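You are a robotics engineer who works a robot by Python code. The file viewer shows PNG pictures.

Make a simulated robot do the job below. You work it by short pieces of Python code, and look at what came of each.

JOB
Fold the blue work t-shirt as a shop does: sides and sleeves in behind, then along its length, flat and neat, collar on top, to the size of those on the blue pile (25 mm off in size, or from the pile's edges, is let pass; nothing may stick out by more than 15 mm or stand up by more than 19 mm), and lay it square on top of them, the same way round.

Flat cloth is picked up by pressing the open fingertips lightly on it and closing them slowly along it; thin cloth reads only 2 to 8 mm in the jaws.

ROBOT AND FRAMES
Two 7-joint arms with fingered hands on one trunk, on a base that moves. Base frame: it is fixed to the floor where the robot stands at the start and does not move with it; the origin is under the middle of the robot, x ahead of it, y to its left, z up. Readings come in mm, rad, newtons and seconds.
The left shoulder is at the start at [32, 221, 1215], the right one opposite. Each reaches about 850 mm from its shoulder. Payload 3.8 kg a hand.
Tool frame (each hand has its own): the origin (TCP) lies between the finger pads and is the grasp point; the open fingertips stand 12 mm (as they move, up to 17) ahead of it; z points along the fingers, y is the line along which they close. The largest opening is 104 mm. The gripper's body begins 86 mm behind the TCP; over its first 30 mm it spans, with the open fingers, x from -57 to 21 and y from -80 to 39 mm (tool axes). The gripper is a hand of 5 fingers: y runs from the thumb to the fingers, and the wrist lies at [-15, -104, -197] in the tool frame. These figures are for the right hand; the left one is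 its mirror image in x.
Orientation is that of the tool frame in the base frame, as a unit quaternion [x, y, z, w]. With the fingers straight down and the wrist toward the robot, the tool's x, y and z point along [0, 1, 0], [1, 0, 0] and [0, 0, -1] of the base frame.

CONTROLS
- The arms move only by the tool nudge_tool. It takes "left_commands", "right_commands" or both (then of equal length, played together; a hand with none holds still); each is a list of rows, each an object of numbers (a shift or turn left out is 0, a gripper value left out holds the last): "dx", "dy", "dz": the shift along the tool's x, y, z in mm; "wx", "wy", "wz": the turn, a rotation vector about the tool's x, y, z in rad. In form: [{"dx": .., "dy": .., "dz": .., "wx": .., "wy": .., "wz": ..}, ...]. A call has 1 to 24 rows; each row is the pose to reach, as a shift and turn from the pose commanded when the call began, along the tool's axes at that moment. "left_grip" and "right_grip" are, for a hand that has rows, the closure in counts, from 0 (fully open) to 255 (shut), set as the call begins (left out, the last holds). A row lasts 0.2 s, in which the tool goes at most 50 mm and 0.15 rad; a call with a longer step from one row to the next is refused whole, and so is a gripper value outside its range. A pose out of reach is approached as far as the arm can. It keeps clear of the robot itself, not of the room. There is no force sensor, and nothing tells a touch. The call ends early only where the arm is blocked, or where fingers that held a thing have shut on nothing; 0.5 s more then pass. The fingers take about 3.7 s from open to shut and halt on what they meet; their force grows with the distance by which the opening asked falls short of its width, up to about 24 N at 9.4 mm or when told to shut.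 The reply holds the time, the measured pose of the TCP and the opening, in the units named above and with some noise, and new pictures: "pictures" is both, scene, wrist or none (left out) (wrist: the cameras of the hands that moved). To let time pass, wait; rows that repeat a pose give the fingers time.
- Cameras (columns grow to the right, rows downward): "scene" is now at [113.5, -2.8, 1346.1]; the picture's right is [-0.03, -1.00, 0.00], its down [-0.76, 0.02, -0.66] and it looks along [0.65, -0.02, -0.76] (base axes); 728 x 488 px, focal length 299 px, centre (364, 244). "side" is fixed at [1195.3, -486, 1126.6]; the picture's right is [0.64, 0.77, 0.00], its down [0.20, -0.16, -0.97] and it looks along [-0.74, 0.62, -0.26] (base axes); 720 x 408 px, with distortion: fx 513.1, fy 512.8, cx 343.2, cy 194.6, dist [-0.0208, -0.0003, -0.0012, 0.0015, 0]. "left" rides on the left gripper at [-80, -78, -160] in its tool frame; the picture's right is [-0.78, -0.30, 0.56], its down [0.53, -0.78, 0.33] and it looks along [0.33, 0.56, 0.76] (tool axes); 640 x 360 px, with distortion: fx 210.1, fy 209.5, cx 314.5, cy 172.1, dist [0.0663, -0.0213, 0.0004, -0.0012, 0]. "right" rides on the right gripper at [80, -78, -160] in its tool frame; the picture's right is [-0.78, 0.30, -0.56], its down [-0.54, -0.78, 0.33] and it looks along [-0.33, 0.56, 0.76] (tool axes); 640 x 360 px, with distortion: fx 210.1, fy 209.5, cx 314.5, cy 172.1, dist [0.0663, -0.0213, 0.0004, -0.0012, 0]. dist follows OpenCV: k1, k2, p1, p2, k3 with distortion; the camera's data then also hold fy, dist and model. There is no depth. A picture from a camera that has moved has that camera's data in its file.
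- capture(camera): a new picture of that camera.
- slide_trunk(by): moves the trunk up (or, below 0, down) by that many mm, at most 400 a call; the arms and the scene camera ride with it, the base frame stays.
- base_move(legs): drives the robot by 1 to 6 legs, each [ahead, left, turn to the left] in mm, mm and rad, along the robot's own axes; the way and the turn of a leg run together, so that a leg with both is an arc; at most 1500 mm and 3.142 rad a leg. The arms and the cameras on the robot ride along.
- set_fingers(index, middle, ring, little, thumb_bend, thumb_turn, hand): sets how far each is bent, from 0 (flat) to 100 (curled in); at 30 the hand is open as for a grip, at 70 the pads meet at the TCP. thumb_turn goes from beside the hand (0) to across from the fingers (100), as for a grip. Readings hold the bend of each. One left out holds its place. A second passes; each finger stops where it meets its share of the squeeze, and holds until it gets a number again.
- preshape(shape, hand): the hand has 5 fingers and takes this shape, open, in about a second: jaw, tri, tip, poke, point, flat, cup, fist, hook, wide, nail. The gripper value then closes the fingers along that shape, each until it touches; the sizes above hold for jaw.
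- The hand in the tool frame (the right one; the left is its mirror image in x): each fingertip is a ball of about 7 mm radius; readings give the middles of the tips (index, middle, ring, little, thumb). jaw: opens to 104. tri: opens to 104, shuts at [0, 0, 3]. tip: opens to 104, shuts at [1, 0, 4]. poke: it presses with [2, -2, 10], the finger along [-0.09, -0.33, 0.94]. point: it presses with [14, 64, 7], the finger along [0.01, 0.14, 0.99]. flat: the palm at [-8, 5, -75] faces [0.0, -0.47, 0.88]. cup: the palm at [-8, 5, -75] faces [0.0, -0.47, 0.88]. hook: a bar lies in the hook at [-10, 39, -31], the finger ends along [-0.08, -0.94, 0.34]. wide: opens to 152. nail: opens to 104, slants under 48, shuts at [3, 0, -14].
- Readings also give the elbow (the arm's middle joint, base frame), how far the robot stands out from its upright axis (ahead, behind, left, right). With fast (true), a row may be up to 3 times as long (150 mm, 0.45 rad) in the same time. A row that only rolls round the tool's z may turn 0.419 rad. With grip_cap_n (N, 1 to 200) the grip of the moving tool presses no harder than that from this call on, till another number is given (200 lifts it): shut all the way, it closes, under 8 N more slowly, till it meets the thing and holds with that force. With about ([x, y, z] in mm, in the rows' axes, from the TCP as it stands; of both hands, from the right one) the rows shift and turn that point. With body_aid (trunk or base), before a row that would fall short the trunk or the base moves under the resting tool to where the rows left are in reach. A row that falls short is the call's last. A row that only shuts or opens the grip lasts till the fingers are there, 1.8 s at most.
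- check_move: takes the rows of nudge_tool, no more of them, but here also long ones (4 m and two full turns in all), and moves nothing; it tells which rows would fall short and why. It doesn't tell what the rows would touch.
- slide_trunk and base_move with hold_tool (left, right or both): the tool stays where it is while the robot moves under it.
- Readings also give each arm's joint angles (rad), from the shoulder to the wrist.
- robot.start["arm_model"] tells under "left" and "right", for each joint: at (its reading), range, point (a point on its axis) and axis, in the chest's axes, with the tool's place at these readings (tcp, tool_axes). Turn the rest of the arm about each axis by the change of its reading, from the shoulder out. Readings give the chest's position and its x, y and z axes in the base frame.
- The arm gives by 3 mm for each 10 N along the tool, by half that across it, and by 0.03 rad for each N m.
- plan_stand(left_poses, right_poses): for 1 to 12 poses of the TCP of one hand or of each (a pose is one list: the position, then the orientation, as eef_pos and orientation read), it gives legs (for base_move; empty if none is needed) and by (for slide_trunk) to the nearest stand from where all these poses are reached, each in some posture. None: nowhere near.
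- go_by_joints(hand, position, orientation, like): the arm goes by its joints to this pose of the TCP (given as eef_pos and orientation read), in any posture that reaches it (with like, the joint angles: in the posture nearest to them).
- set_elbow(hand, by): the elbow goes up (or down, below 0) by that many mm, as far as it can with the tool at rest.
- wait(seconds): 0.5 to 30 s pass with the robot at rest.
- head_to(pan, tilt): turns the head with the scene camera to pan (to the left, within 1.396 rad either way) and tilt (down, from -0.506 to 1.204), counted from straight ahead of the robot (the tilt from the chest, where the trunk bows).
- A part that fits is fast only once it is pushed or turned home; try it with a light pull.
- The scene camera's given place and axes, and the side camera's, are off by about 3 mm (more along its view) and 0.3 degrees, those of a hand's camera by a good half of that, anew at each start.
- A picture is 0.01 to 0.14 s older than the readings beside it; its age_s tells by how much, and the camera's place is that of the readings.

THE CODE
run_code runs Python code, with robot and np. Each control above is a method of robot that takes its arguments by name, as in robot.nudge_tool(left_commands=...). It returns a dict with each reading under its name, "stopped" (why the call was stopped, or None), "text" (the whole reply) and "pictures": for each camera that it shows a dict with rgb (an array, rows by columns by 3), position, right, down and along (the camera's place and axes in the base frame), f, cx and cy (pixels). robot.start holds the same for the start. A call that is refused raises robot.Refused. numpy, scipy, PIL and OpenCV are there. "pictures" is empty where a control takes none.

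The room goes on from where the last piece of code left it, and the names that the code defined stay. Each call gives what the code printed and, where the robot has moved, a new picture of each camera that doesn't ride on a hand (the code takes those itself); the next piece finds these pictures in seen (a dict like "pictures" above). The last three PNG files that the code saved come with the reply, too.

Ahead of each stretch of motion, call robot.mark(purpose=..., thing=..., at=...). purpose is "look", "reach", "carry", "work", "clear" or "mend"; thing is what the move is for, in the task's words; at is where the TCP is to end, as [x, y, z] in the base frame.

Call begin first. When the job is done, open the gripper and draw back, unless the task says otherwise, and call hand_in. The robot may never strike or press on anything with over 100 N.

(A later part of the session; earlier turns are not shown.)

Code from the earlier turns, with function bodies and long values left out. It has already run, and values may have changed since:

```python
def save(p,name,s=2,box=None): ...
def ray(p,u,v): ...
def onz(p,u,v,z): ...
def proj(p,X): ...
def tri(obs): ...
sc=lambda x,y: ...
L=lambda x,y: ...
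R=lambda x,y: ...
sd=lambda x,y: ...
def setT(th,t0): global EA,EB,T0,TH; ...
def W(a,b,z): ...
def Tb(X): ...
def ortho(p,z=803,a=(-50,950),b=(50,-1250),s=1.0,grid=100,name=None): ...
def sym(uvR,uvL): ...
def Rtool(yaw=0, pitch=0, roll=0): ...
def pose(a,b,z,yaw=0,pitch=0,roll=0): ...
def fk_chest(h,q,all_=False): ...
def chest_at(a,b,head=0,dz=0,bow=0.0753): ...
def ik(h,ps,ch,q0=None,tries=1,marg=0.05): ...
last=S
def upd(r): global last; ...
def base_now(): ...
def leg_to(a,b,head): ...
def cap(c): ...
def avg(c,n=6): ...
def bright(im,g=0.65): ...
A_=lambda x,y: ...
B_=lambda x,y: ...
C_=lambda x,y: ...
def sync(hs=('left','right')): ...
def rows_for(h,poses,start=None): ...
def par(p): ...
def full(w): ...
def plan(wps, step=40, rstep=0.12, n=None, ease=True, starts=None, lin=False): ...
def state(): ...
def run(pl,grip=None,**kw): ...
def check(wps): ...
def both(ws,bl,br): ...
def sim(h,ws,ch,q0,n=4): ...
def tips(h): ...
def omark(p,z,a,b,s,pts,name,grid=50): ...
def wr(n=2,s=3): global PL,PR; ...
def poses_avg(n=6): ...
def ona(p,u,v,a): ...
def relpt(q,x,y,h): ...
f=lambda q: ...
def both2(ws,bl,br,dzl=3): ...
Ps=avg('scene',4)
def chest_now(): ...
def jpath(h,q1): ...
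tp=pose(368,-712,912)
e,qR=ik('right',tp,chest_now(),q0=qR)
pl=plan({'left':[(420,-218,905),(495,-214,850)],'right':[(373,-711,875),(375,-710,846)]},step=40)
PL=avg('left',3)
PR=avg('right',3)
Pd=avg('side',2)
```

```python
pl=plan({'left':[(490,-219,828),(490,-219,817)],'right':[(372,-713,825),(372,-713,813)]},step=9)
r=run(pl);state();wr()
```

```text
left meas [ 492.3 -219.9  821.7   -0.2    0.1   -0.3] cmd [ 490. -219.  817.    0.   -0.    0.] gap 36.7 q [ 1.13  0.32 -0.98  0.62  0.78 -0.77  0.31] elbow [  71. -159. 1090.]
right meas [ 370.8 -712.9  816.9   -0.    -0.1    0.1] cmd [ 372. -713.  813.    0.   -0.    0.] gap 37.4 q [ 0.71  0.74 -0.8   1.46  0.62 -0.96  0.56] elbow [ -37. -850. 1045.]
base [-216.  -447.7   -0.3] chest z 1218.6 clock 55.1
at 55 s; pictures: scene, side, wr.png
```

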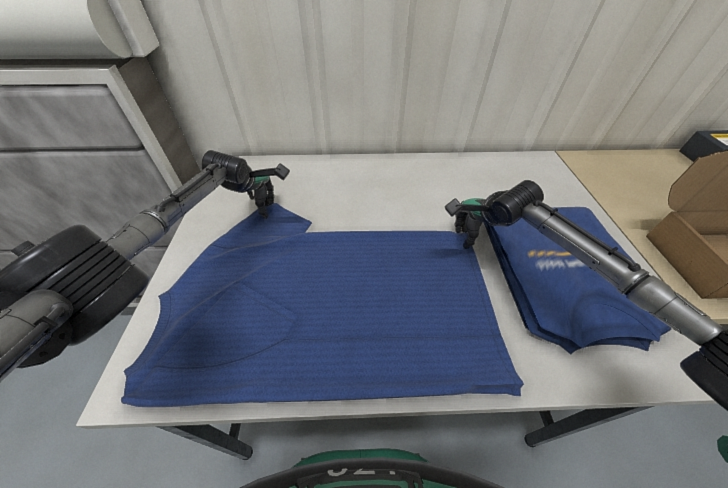

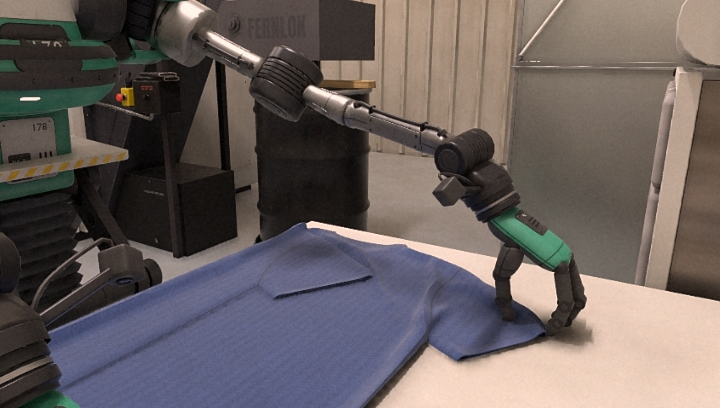

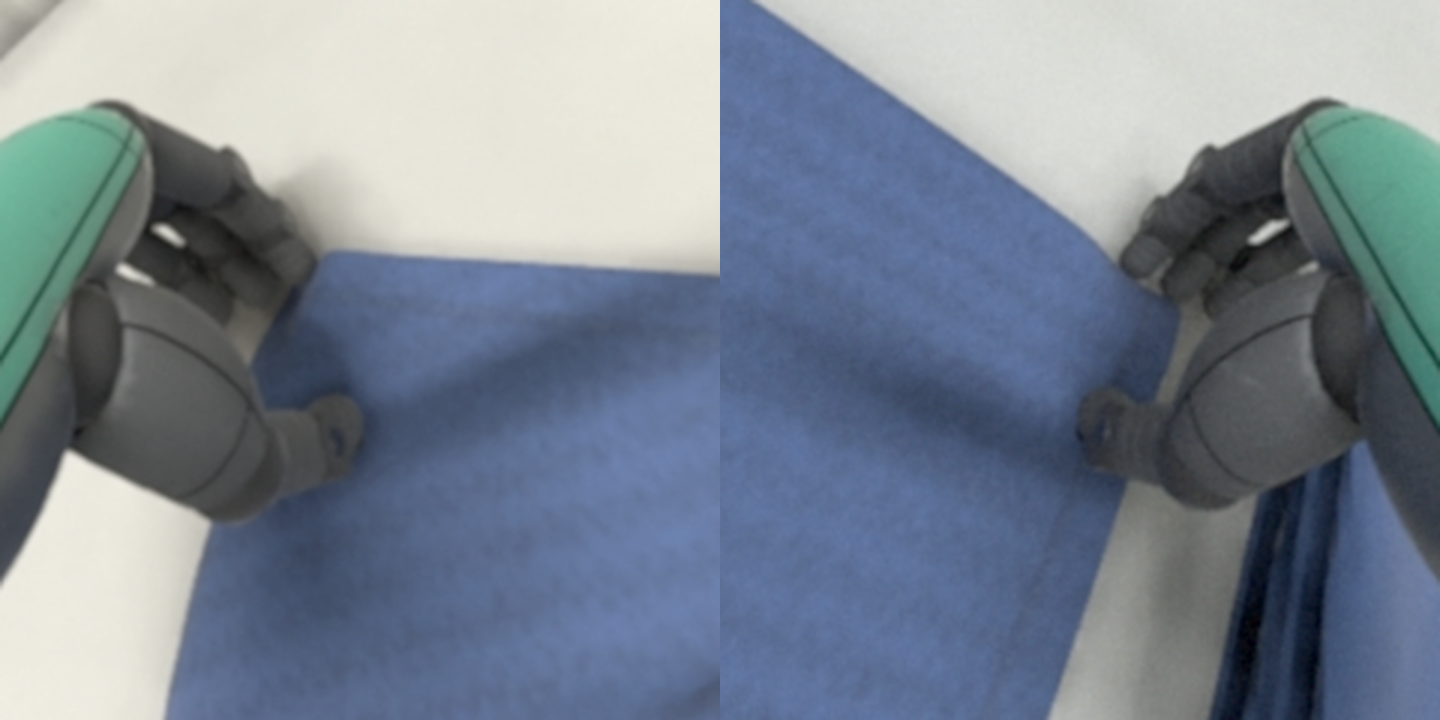

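```python
sh=[2.5,5,7.5,10,12,13,13,13]
pl={'left':[pose(490-s,-219,818) for s in sh],'right':[pose(372-s,-713,813.5) for s in sh]}
r=run(pl,grip=255);state();print(r['left_fingertips'],r['right_fingertips']);wr()
Pd=avg('side',2);save(bright(Pd['rgb']),'c.png',3,(330,150,720,408))
```

```text
left meas [ 478.9 -220.4  821.2   -0.2   -0.1   -0.2] cmd [ 477. -219.  818.    0.   -0.    0.] gap 0.0 q [ 1.08  0.39 -0.99  0.78  0.75 -0.82  0.38] elbow [  60. -138. 1081.]
right meas [ 358.4 -712.5  817.7   -0.     0.1    0.1] cmd [ 359.  -713.   813.5    0.    -0.     0. ] gap 0.0 q [ 0.68  0.78 -0.79  1.52  0.61 -0.97  0.6 ] elbow [ -45. -858. 1045.]
base [-216.  -447.7   -0.3] chest z 1218.4 clock 57.2
[[-8.0, 3.0, 3.4], [11.6, 2.1, 3.2], [27.3, -0.3, -0.5], [42.9, 2.1, -12.1], [0.2, -10.2, 3.2]] [[4.8, 5.4, 5.0], [-10.7, 5.2, 3.7], [-27.3, -0.3, 0.7], [-42.4, 0.0, -12.1], [-1.1, -9.8, 4.5]]
at 61 s; pictures: scene, side, wr.png, c.png
```

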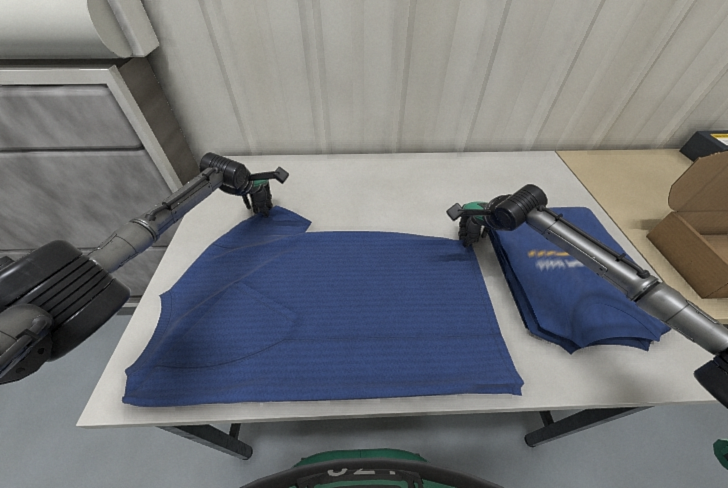

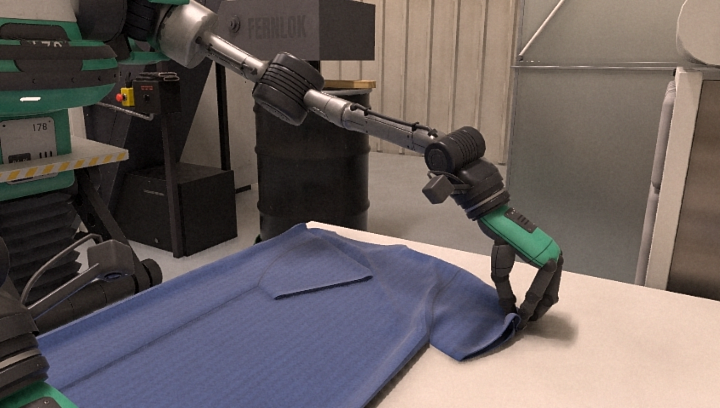

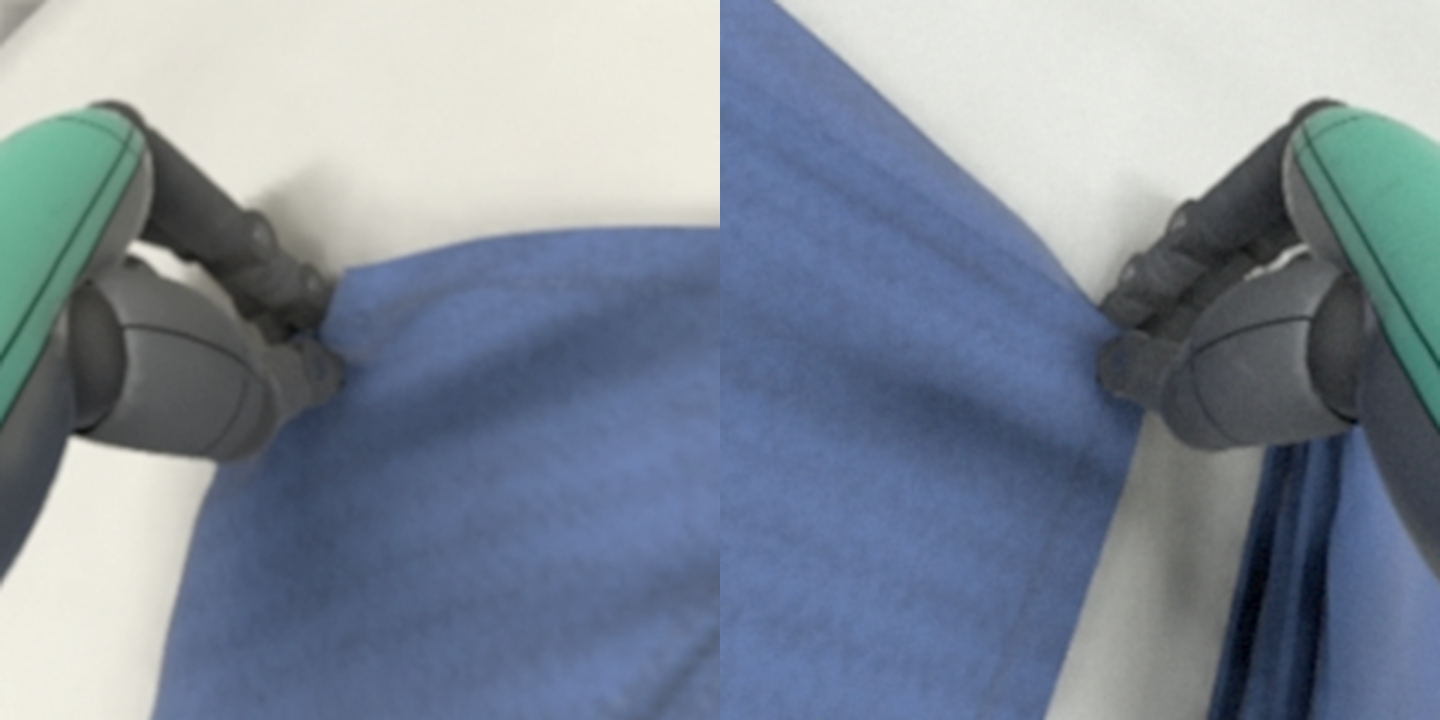

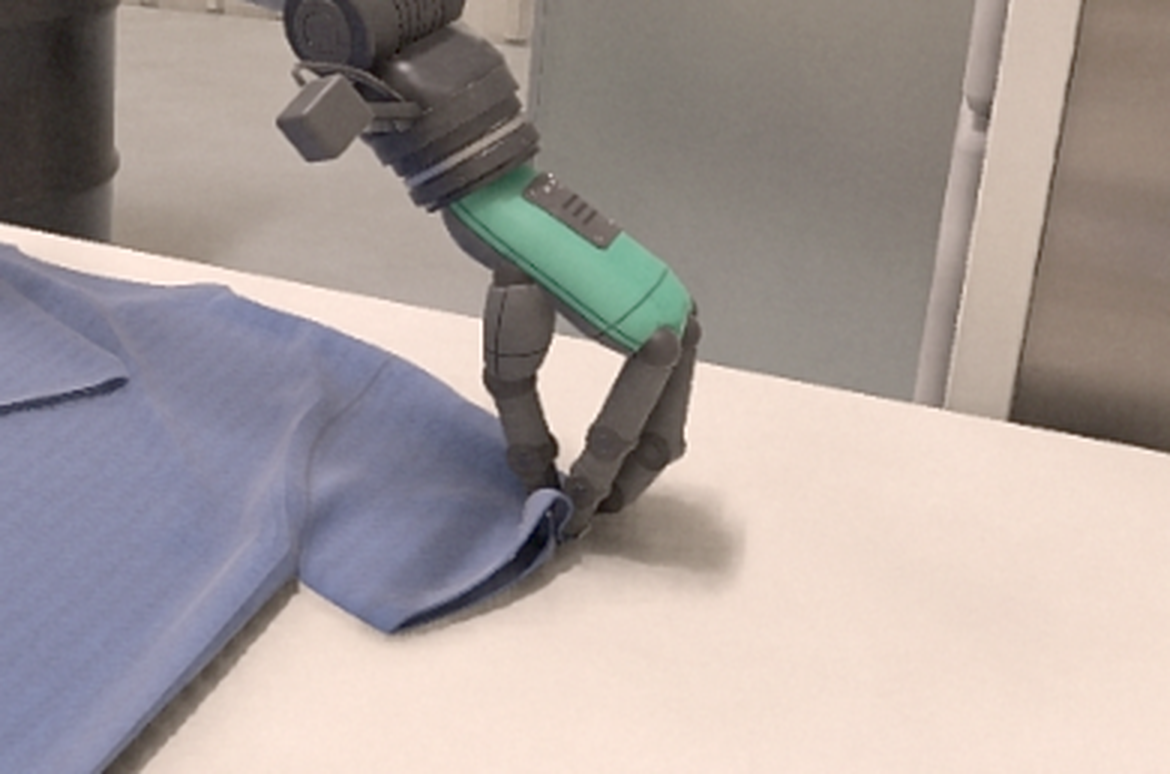

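```python
robot.mark(purpose='work',thing='blue work t-shirt: fold the second side and sleeve in',at=list(map(float,W(245,-708,835))))
def arc(ths):
    Lw=[];Rw=[]
    for t in ths:
        c,s=np.cos(np.radians(t)),np.sin(np.radians(t));f=t/180
        Lw.append((299+178*c,-219+10*f,821+0.92*178*s+14*f,0,-8*f))
        Rw.append((299+60*c,-713+5*f,817+62*s+14*f,0,0))
    return {'left':Lw,'right':Rw}
pl=plan(arc([20,40,60,80,100]),step=22)
print(len(pl['left']))
r=run(pl);state()
Pd=avg('side',2);save(bright(Pd['rgb']),'c.png',2)
Ps=avg('scene',2);save(bright(Ps['rgb']),'a.png',3,(80,120,580,430))
wr()
```

```text
16
left meas [ 270.5 -214.2  989.4    0.    -4.5    0.1] cmd [ 268.1 -213.4  990.     0.    -4.4   -0. ] gap 0.0 q [ 0.94  1.09 -0.84  2.07  0.92 -1.41  0.84] elbow [ -53.   22. 1130.]
right meas [ 288.2 -710.3  885.6    0.1   -0.    -0.2] cmd [ 288.6 -710.2  885.8    0.    -0.     0. ] gap 0.0 q [ 0.58  1.04 -0.72  1.94  0.66 -1.12  0.76] elbow [ -89. -909. 1082.]
base [-215.9 -447.7   -0.3] chest z 1218.3 clock 65.5
at 66 s; pictures: scene, side, c.png, a.png, wr.png
```

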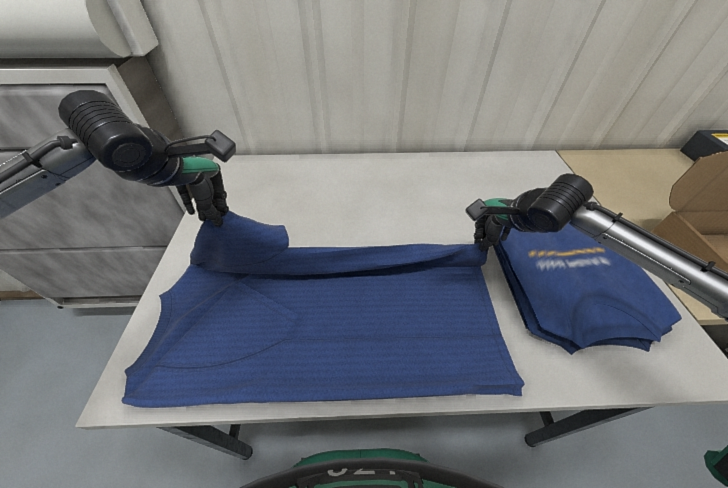

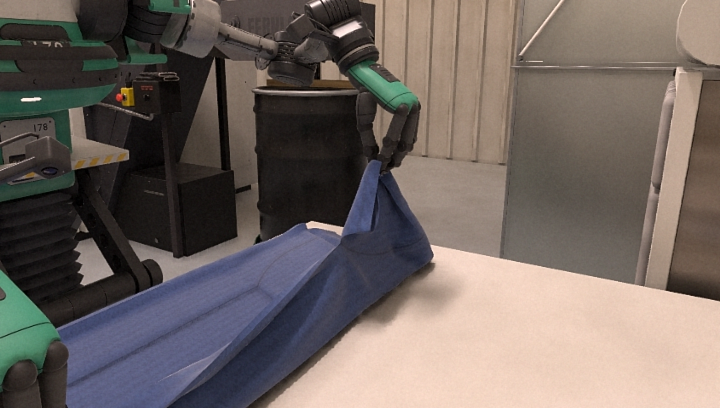

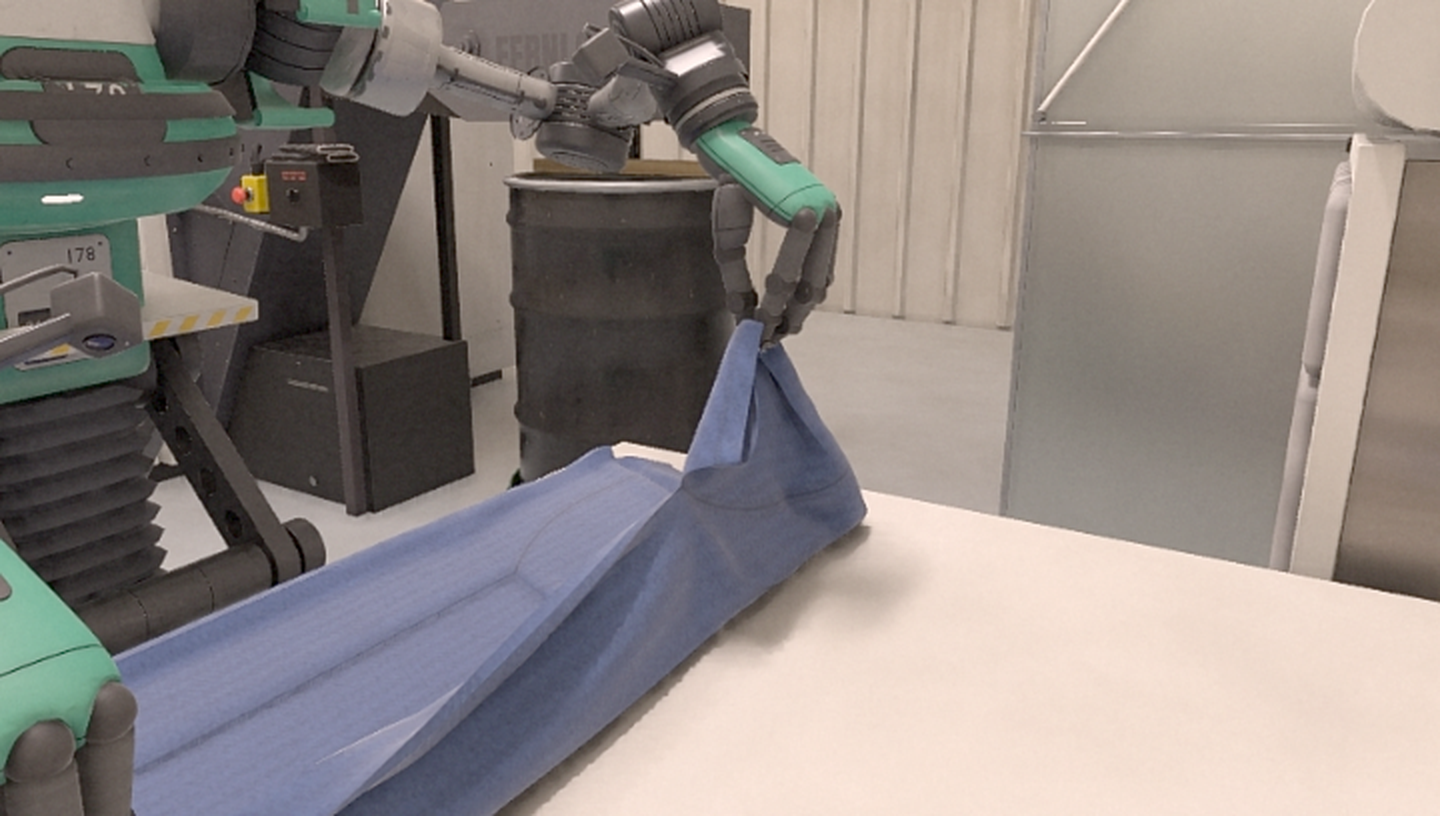

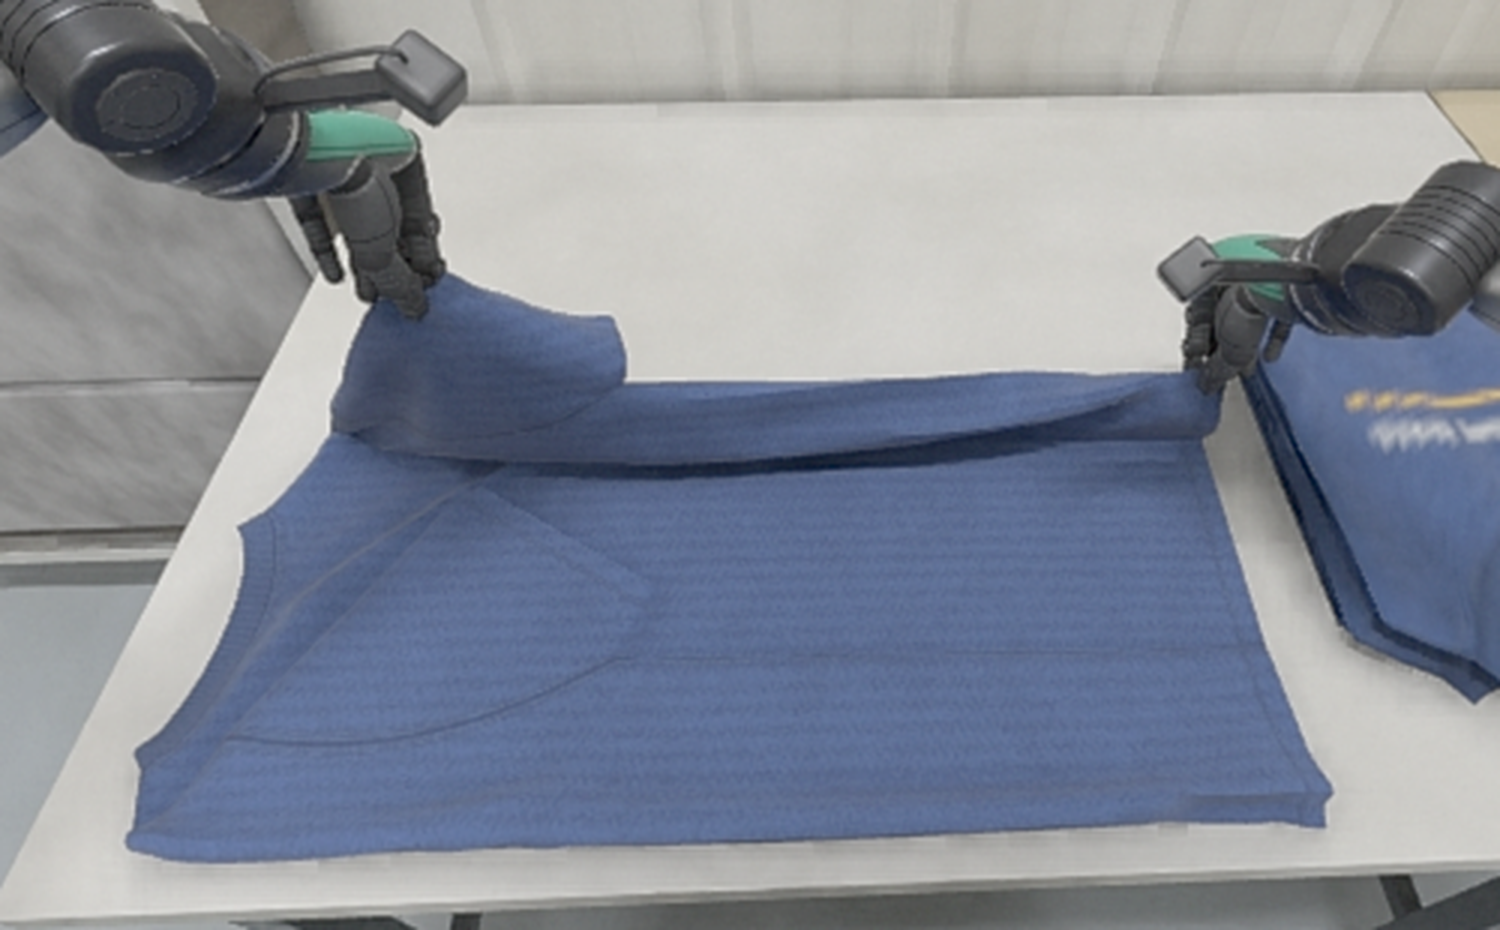

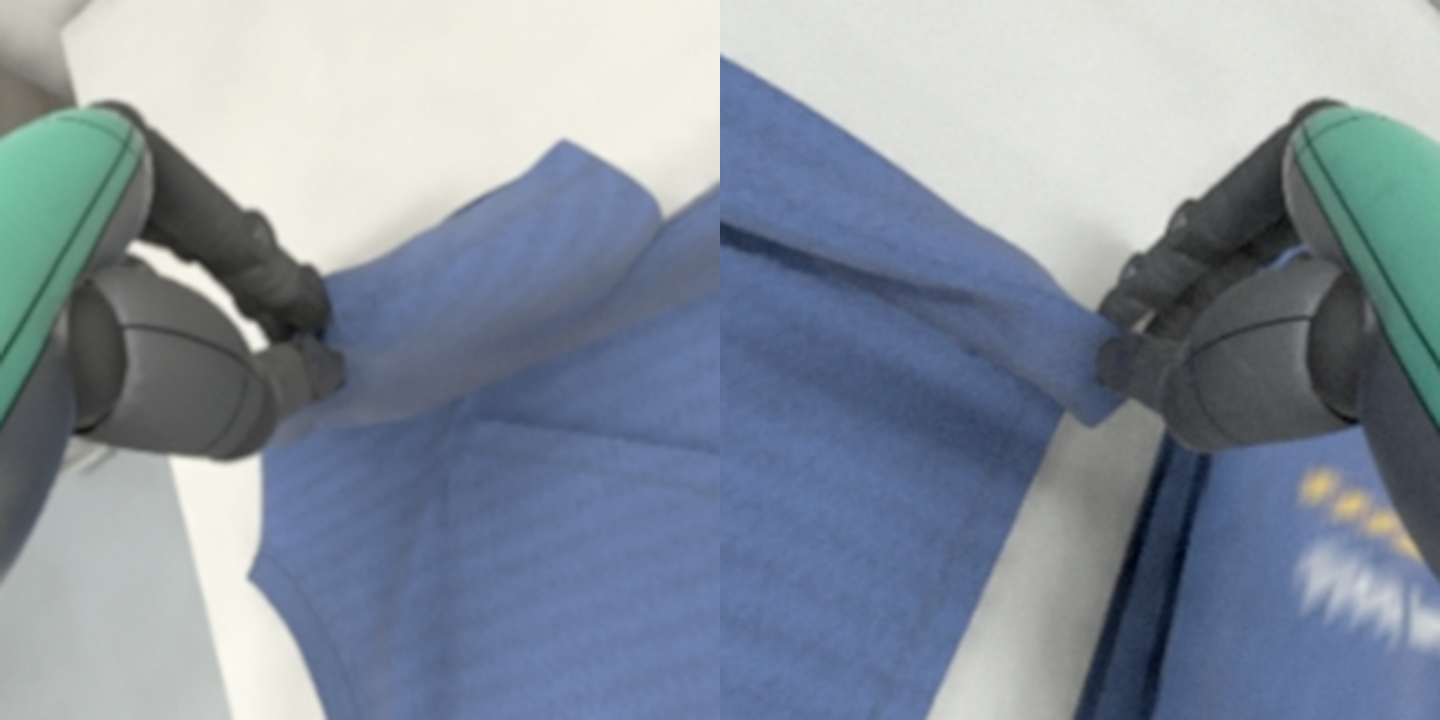

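```python
pl=plan({'left':[(205,-211,965,0,-7),(155,-209,915,0,-6),(125,-208,868,0,-2)],'right':[(262,-710,880),(240,-710,864),(228,-710,847)]},step=18)
print(len(pl['left']))
r=run(pl);state()
def look(z=808,a=(-30,500),b=(20,-800),s=1.7):
    global Ps,Pd
    Pd=avg('side',2);save(bright(Pd['rgb']),'c.png',2.4,(0,140,600,408))
    Ps=avg('scene',4);omark(Ps,z,a,b,s,[],'a.png')
look();wr()
```

```text
13
left meas [ 127.2 -208.6  867.7   -0.1   -2.3   -0.2] cmd [ 125. -208.  868.   -0.   -2.    0.] gap 0.0 q [ 0.48  1.48 -1.    2.47  0.44 -1.04  1.29] elbow [-147.   64. 1173.]
right meas [ 227.6 -709.7  847.     0.2   -0.1   -0.1] cmd [ 228. -710.  847.    0.   -0.    0.] gap 0.0 q [ 0.38  1.18 -0.72  2.1   0.54 -1.02  0.93] elbow [-129. -928. 1097.]
base [-215.9 -447.7   -0.3] chest z 1218.3 clock 69.4
at 69 s; pictures: scene, side, c.png, a.png, wr.png
```

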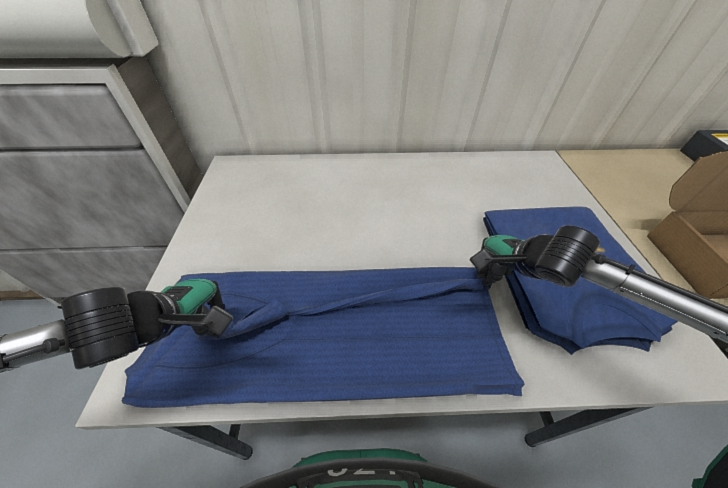

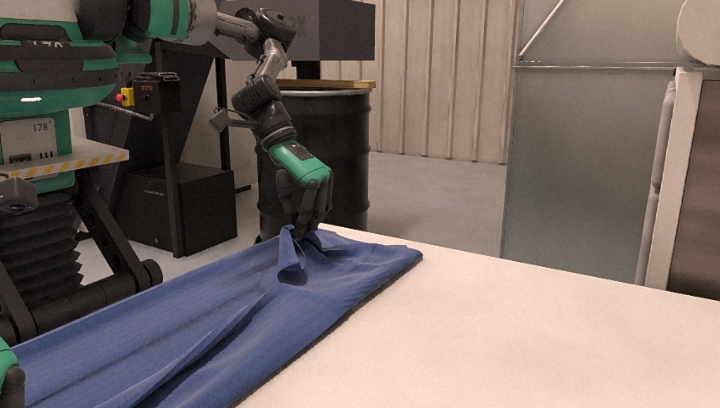

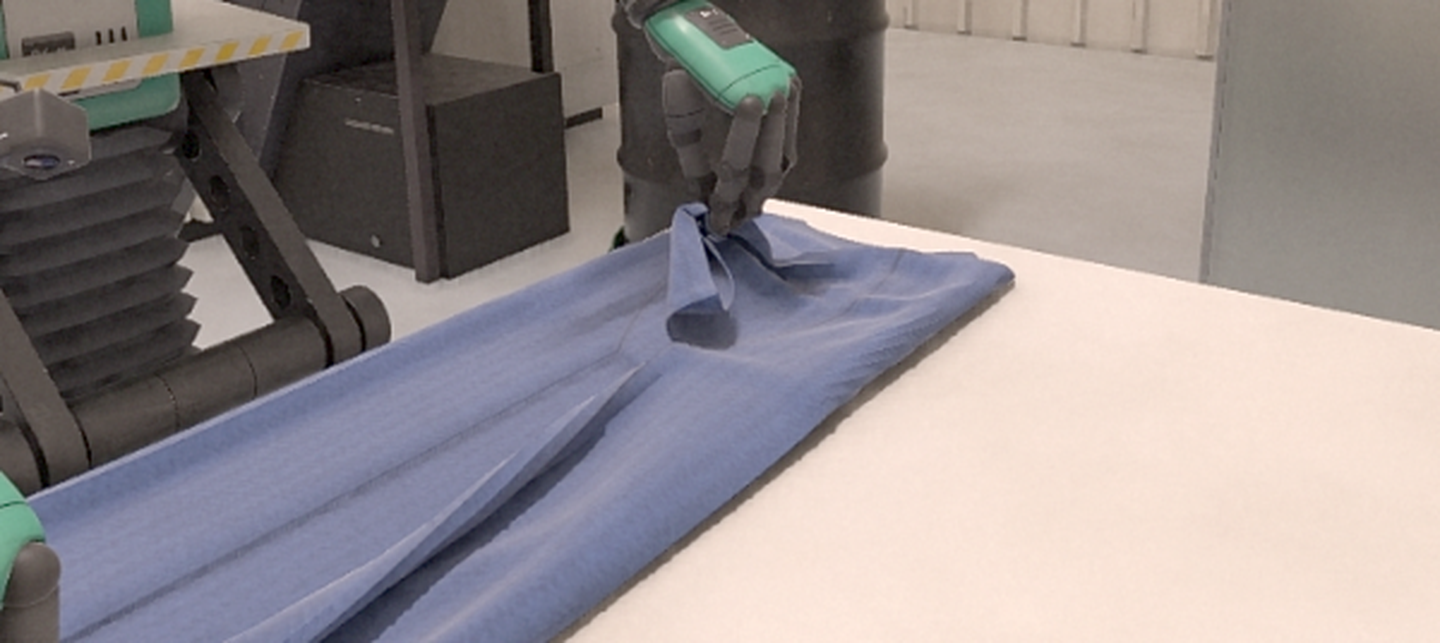

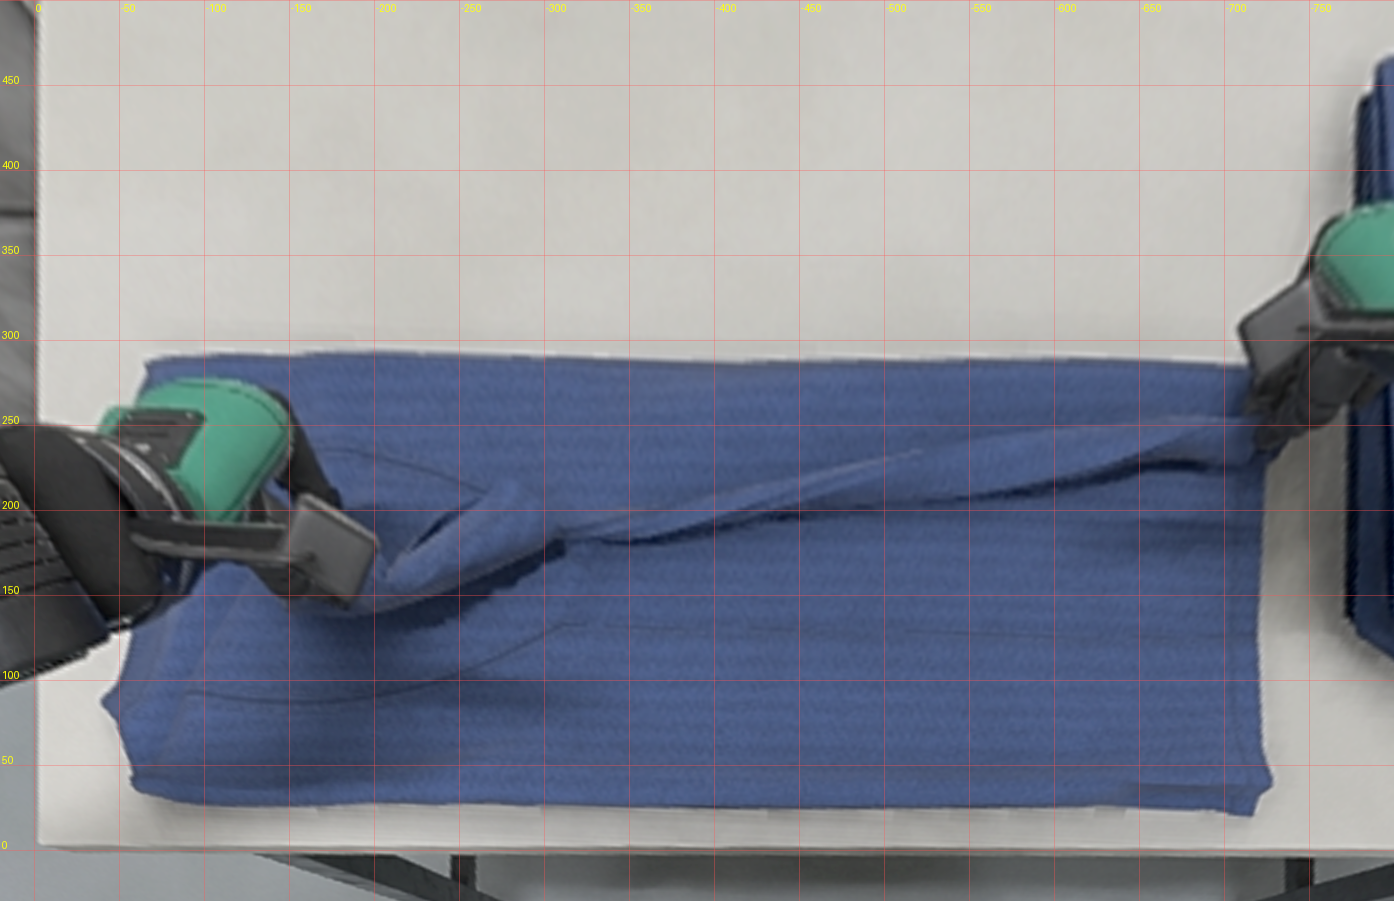

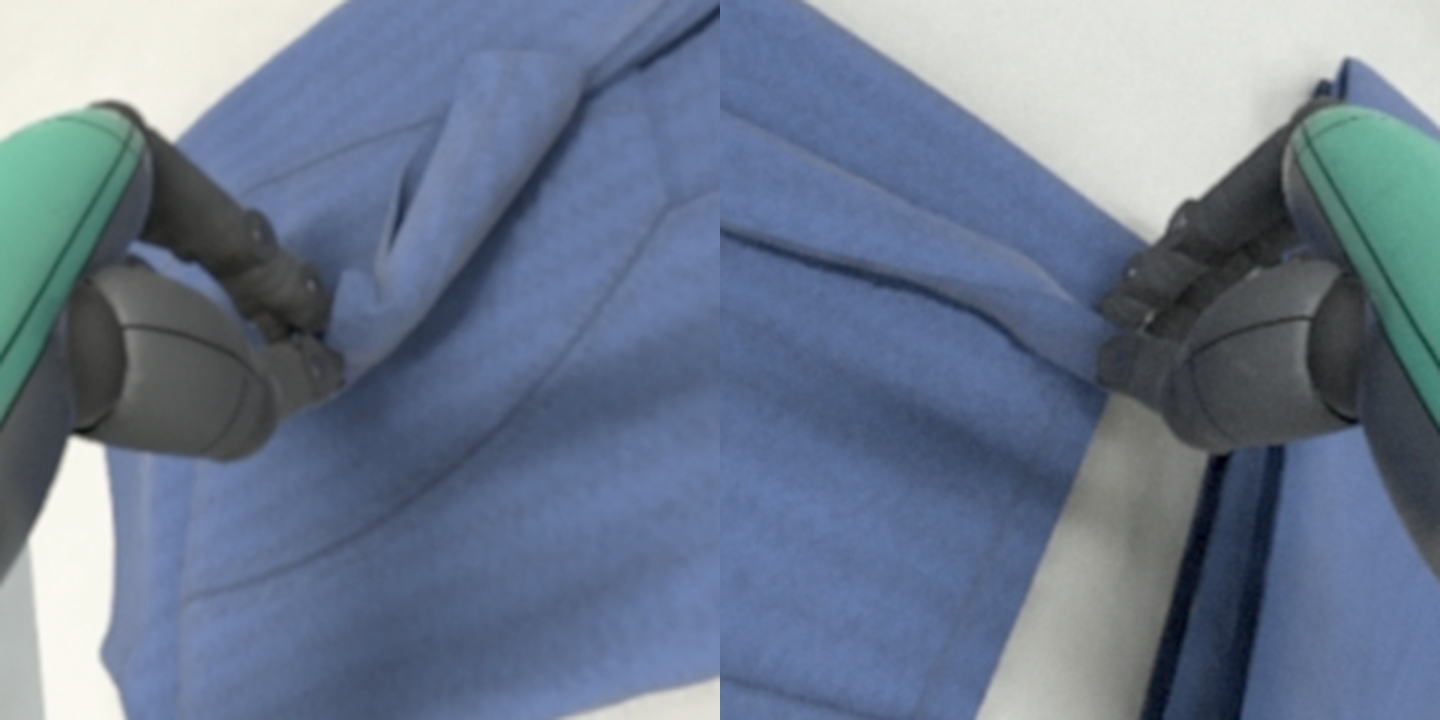

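```python
pl=plan({'left':[(108,-208,850,0,-7)],'right':[(211,-710,836,0,-2)]},n=7,ease=False)
r=run(pl,grip=160);state()
look();wr()
```

```text
left meas [ 109.2 -208.5  850.6   -0.1   -7.2   -0.1] cmd [ 108. -208.  850.   -0.   -7.   -0.] gap 40.2 q [ 0.47  1.46 -1.01  2.45  0.5  -1.06  1.25] elbow [-147.   62. 1168.]
right meas [ 210.  -709.9  835.5   -0.1   -1.9    0.1] cmd [ 211. -710.  836.   -0.   -2.    0.] gap 38.2 q [ 0.34  1.2  -0.72  2.13  0.53 -1.01  0.96] elbow [-136. -932. 1101.]
base [-215.9 -447.7   -0.3] chest z 1218.3 clock 71.2
at 71 s; pictures: scene, side, c.png, a.png, wr.png
```

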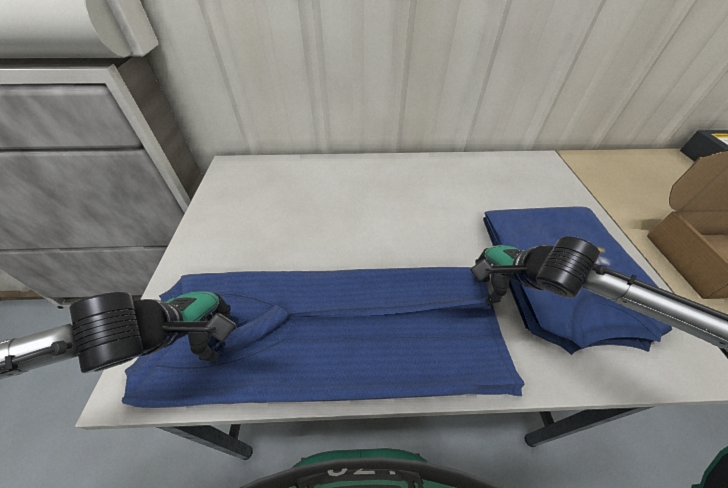

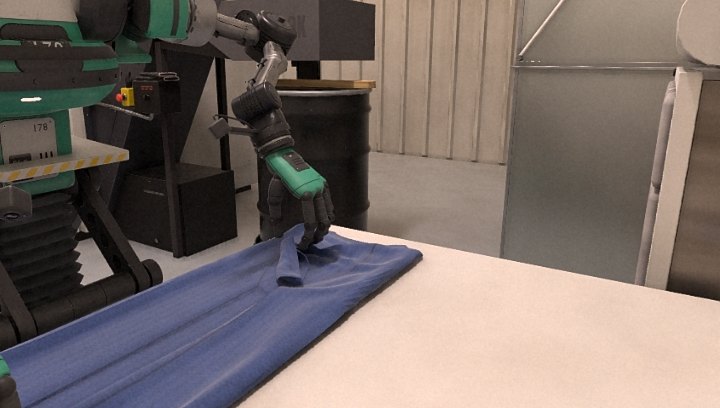

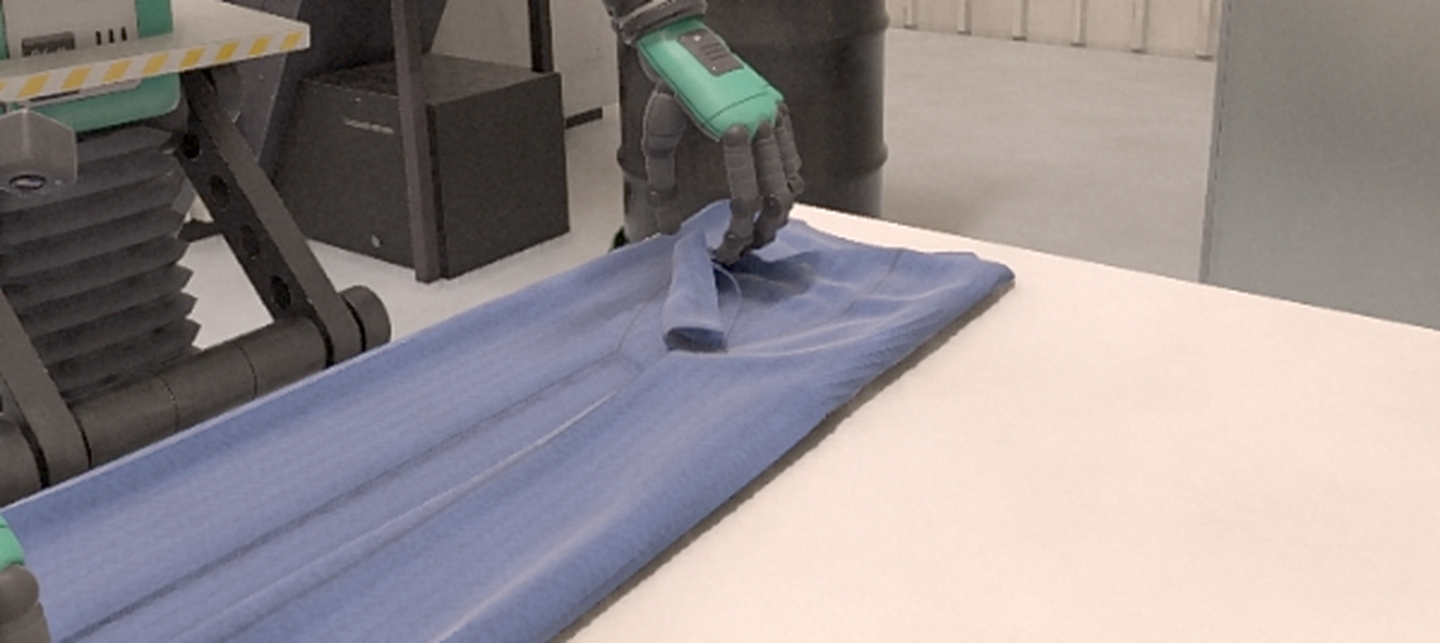

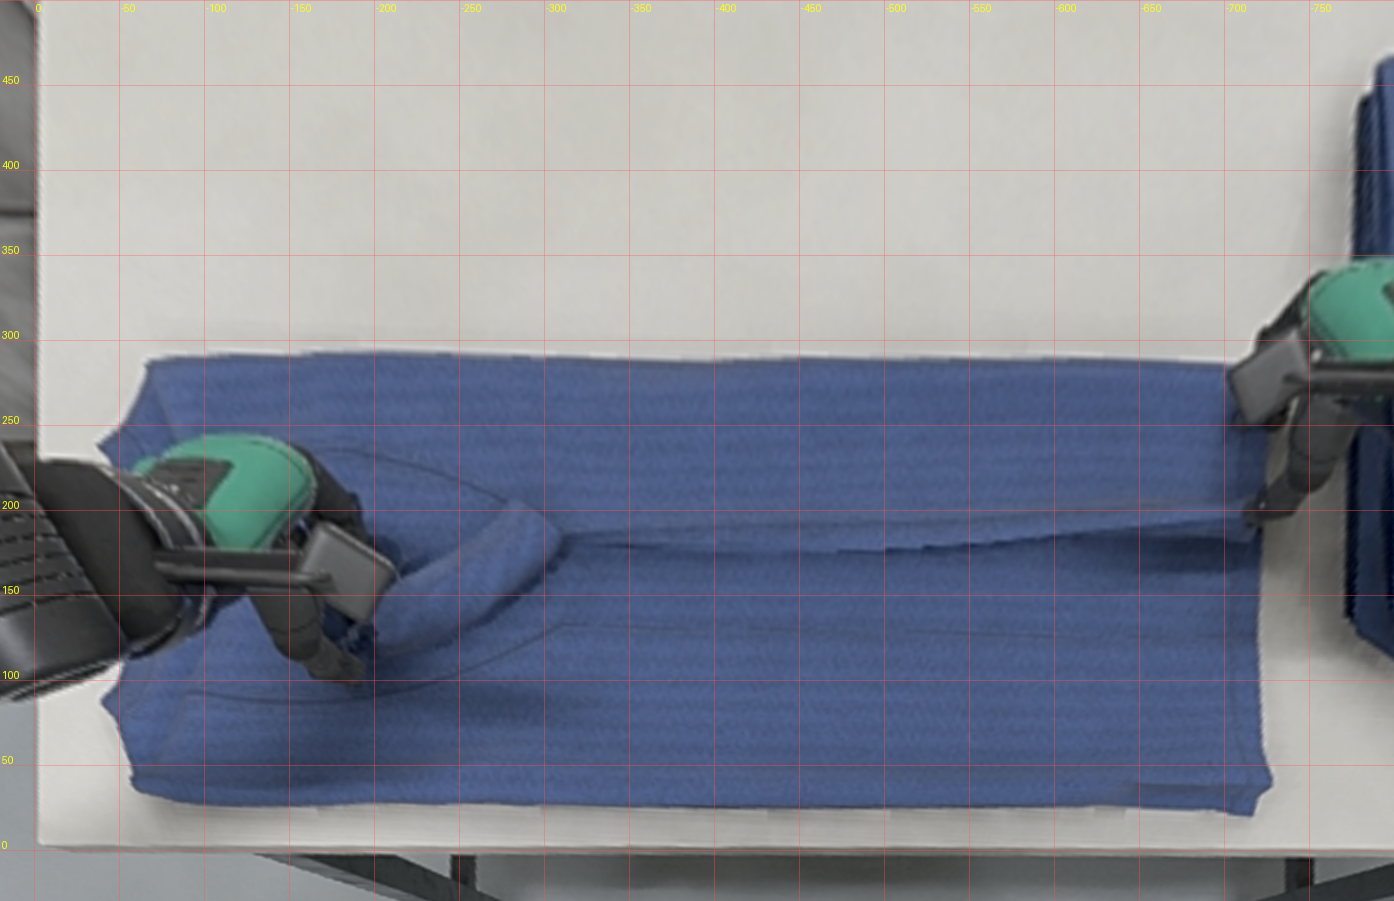

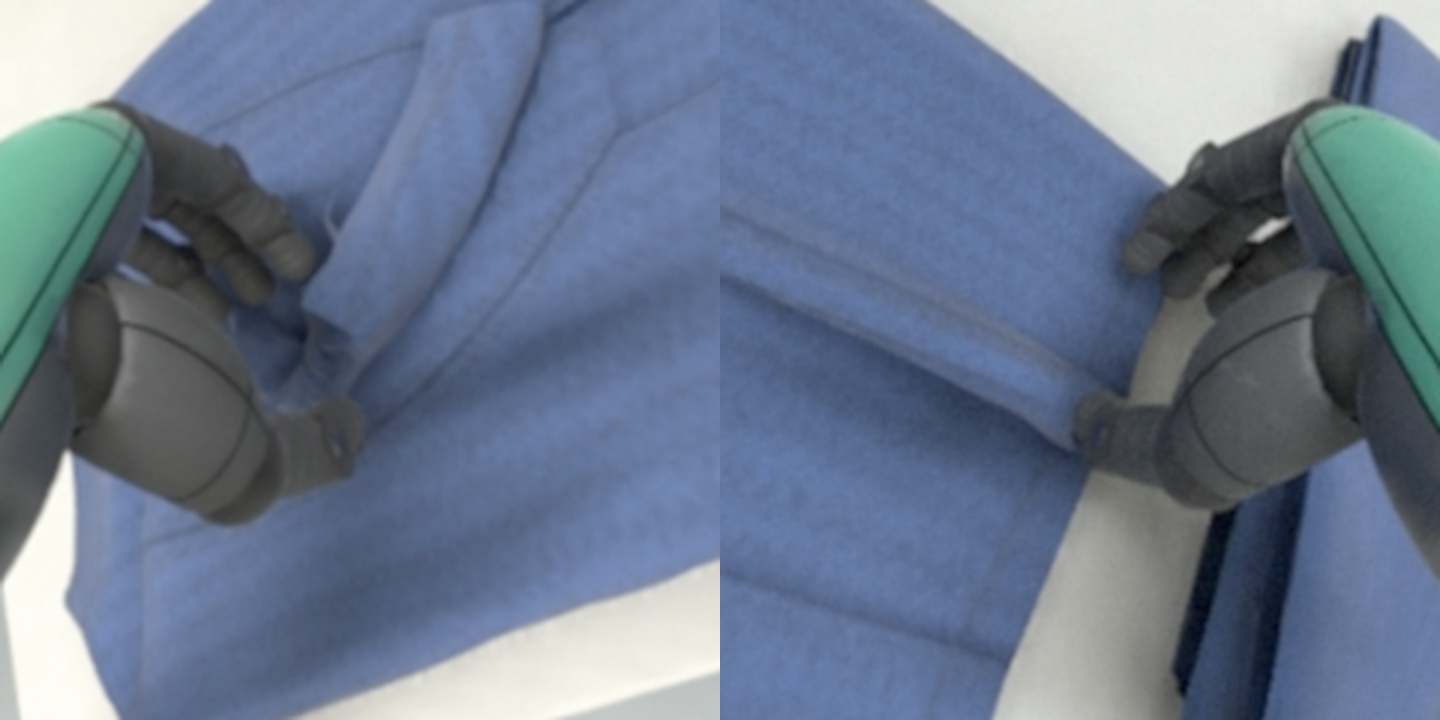

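```python
wl=[(100,-218,843,0,-14),(70,-240,841,0,-20),(35,-262,842,0,-27),(25,-270,870,0,-30)]
wr_=[(202,-711,834,0,-8),(188,-712,833,0,-12),(172,-713,836,0,-14),(160,-713,870,0,-10)]
check({'left':wl,'right':wr_})
sim('left',wl,chest_now(),last['left_joint angles'])
```

```text
every row is in reach
left fingertips at the last pose, as now bent (base frame): [[499.0, -126.0, 853.0], [494.0, -110.0, 853.0], [490.0, -93.0, 857.0], [493.0, -77.0, 866.0], [452.0, -135.0, 882.0]]
right fingertips at the last pose, as now bent (base frame): [[762.0, -493.0, 861.0], [767.0, -509.0, 861.0], [773.0, -525.0, 865.0], [782.0, -538.0, 877.0], [713.0, -515.0, 872.0]]
   [ 100. -218.  843.    0.  -14.    0.] 0.0 [ 0.51  1.38 -1.01  2.41  0.64 -1.16  1.16]
   [  70. -240.  841.    0.  -20.    0.] 0.0 [ 0.51  1.31 -1.02  2.43  0.7  -1.28  1.17]
   [  35. -262.  842.    0.  -27.    0.] 0.0 [ 0.52  1.23 -1.04  2.46  0.78 -1.41  1.19]
   [  25. -270.  870.    0.  -30.    0.] 8.3 [-0.04  0.7  -0.34  2.46  0.59 -1.91  0.78]
at 71 s; pictures: scene, side
```

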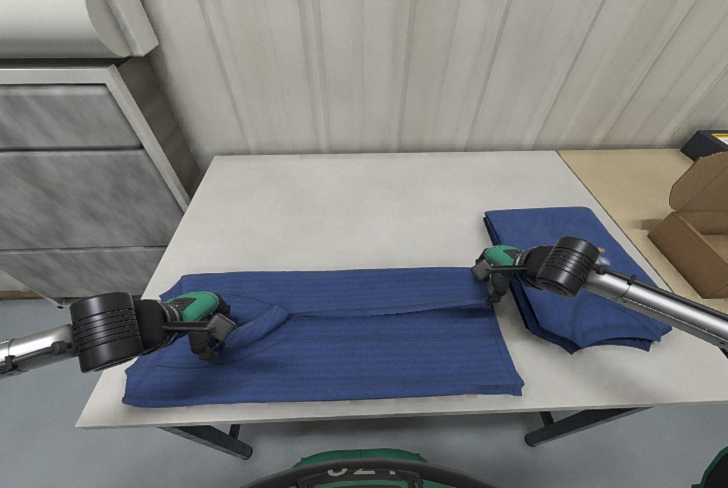

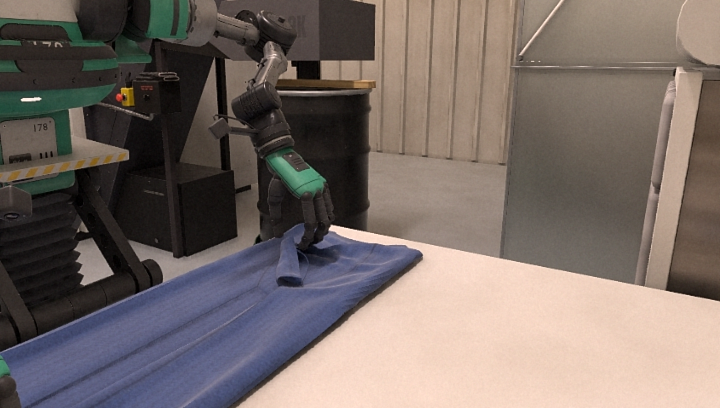

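```python
robot.mark(purpose='work',thing='blue work t-shirt: smooth the folded-in sleeve flat',at=list(map(float,W(38,-262,847))))
pl=plan({'left':[(100,-218,845,0,-14),(70,-240,845,0,-20),(38,-262,848,0,-27)],'right':[(202,-711,835,0,-8),(188,-712,835,0,-12),(174,-713,840,0,-14)]},step=12)
print(len(pl['left']))
r=run(pl);state()
look();wr()
```

```text
10
left meas [  39.9 -262.   849.    -0.1  -27.     0.2] cmd [  38. -262.  848.    0.  -27.    0.] gap 40.2 q [ 0.58  1.24 -1.07  2.46  0.81 -1.42  1.18] elbow [-112.   42. 1118.]
right meas [ 173.6 -712.7  839.4   -0.2  -13.9   -0. ] cmd [ 174. -713.  840.    0.  -14.    0.] gap 38.2 q [ 0.42  1.23 -0.75  2.14  0.78 -1.16  0.86] elbow [-130. -936. 1113.]
base [-215.9 -447.7   -0.3] chest z 1218.4 clock 73.7
at 74 s; pictures: scene, side, c.png, a.png, wr.png
```

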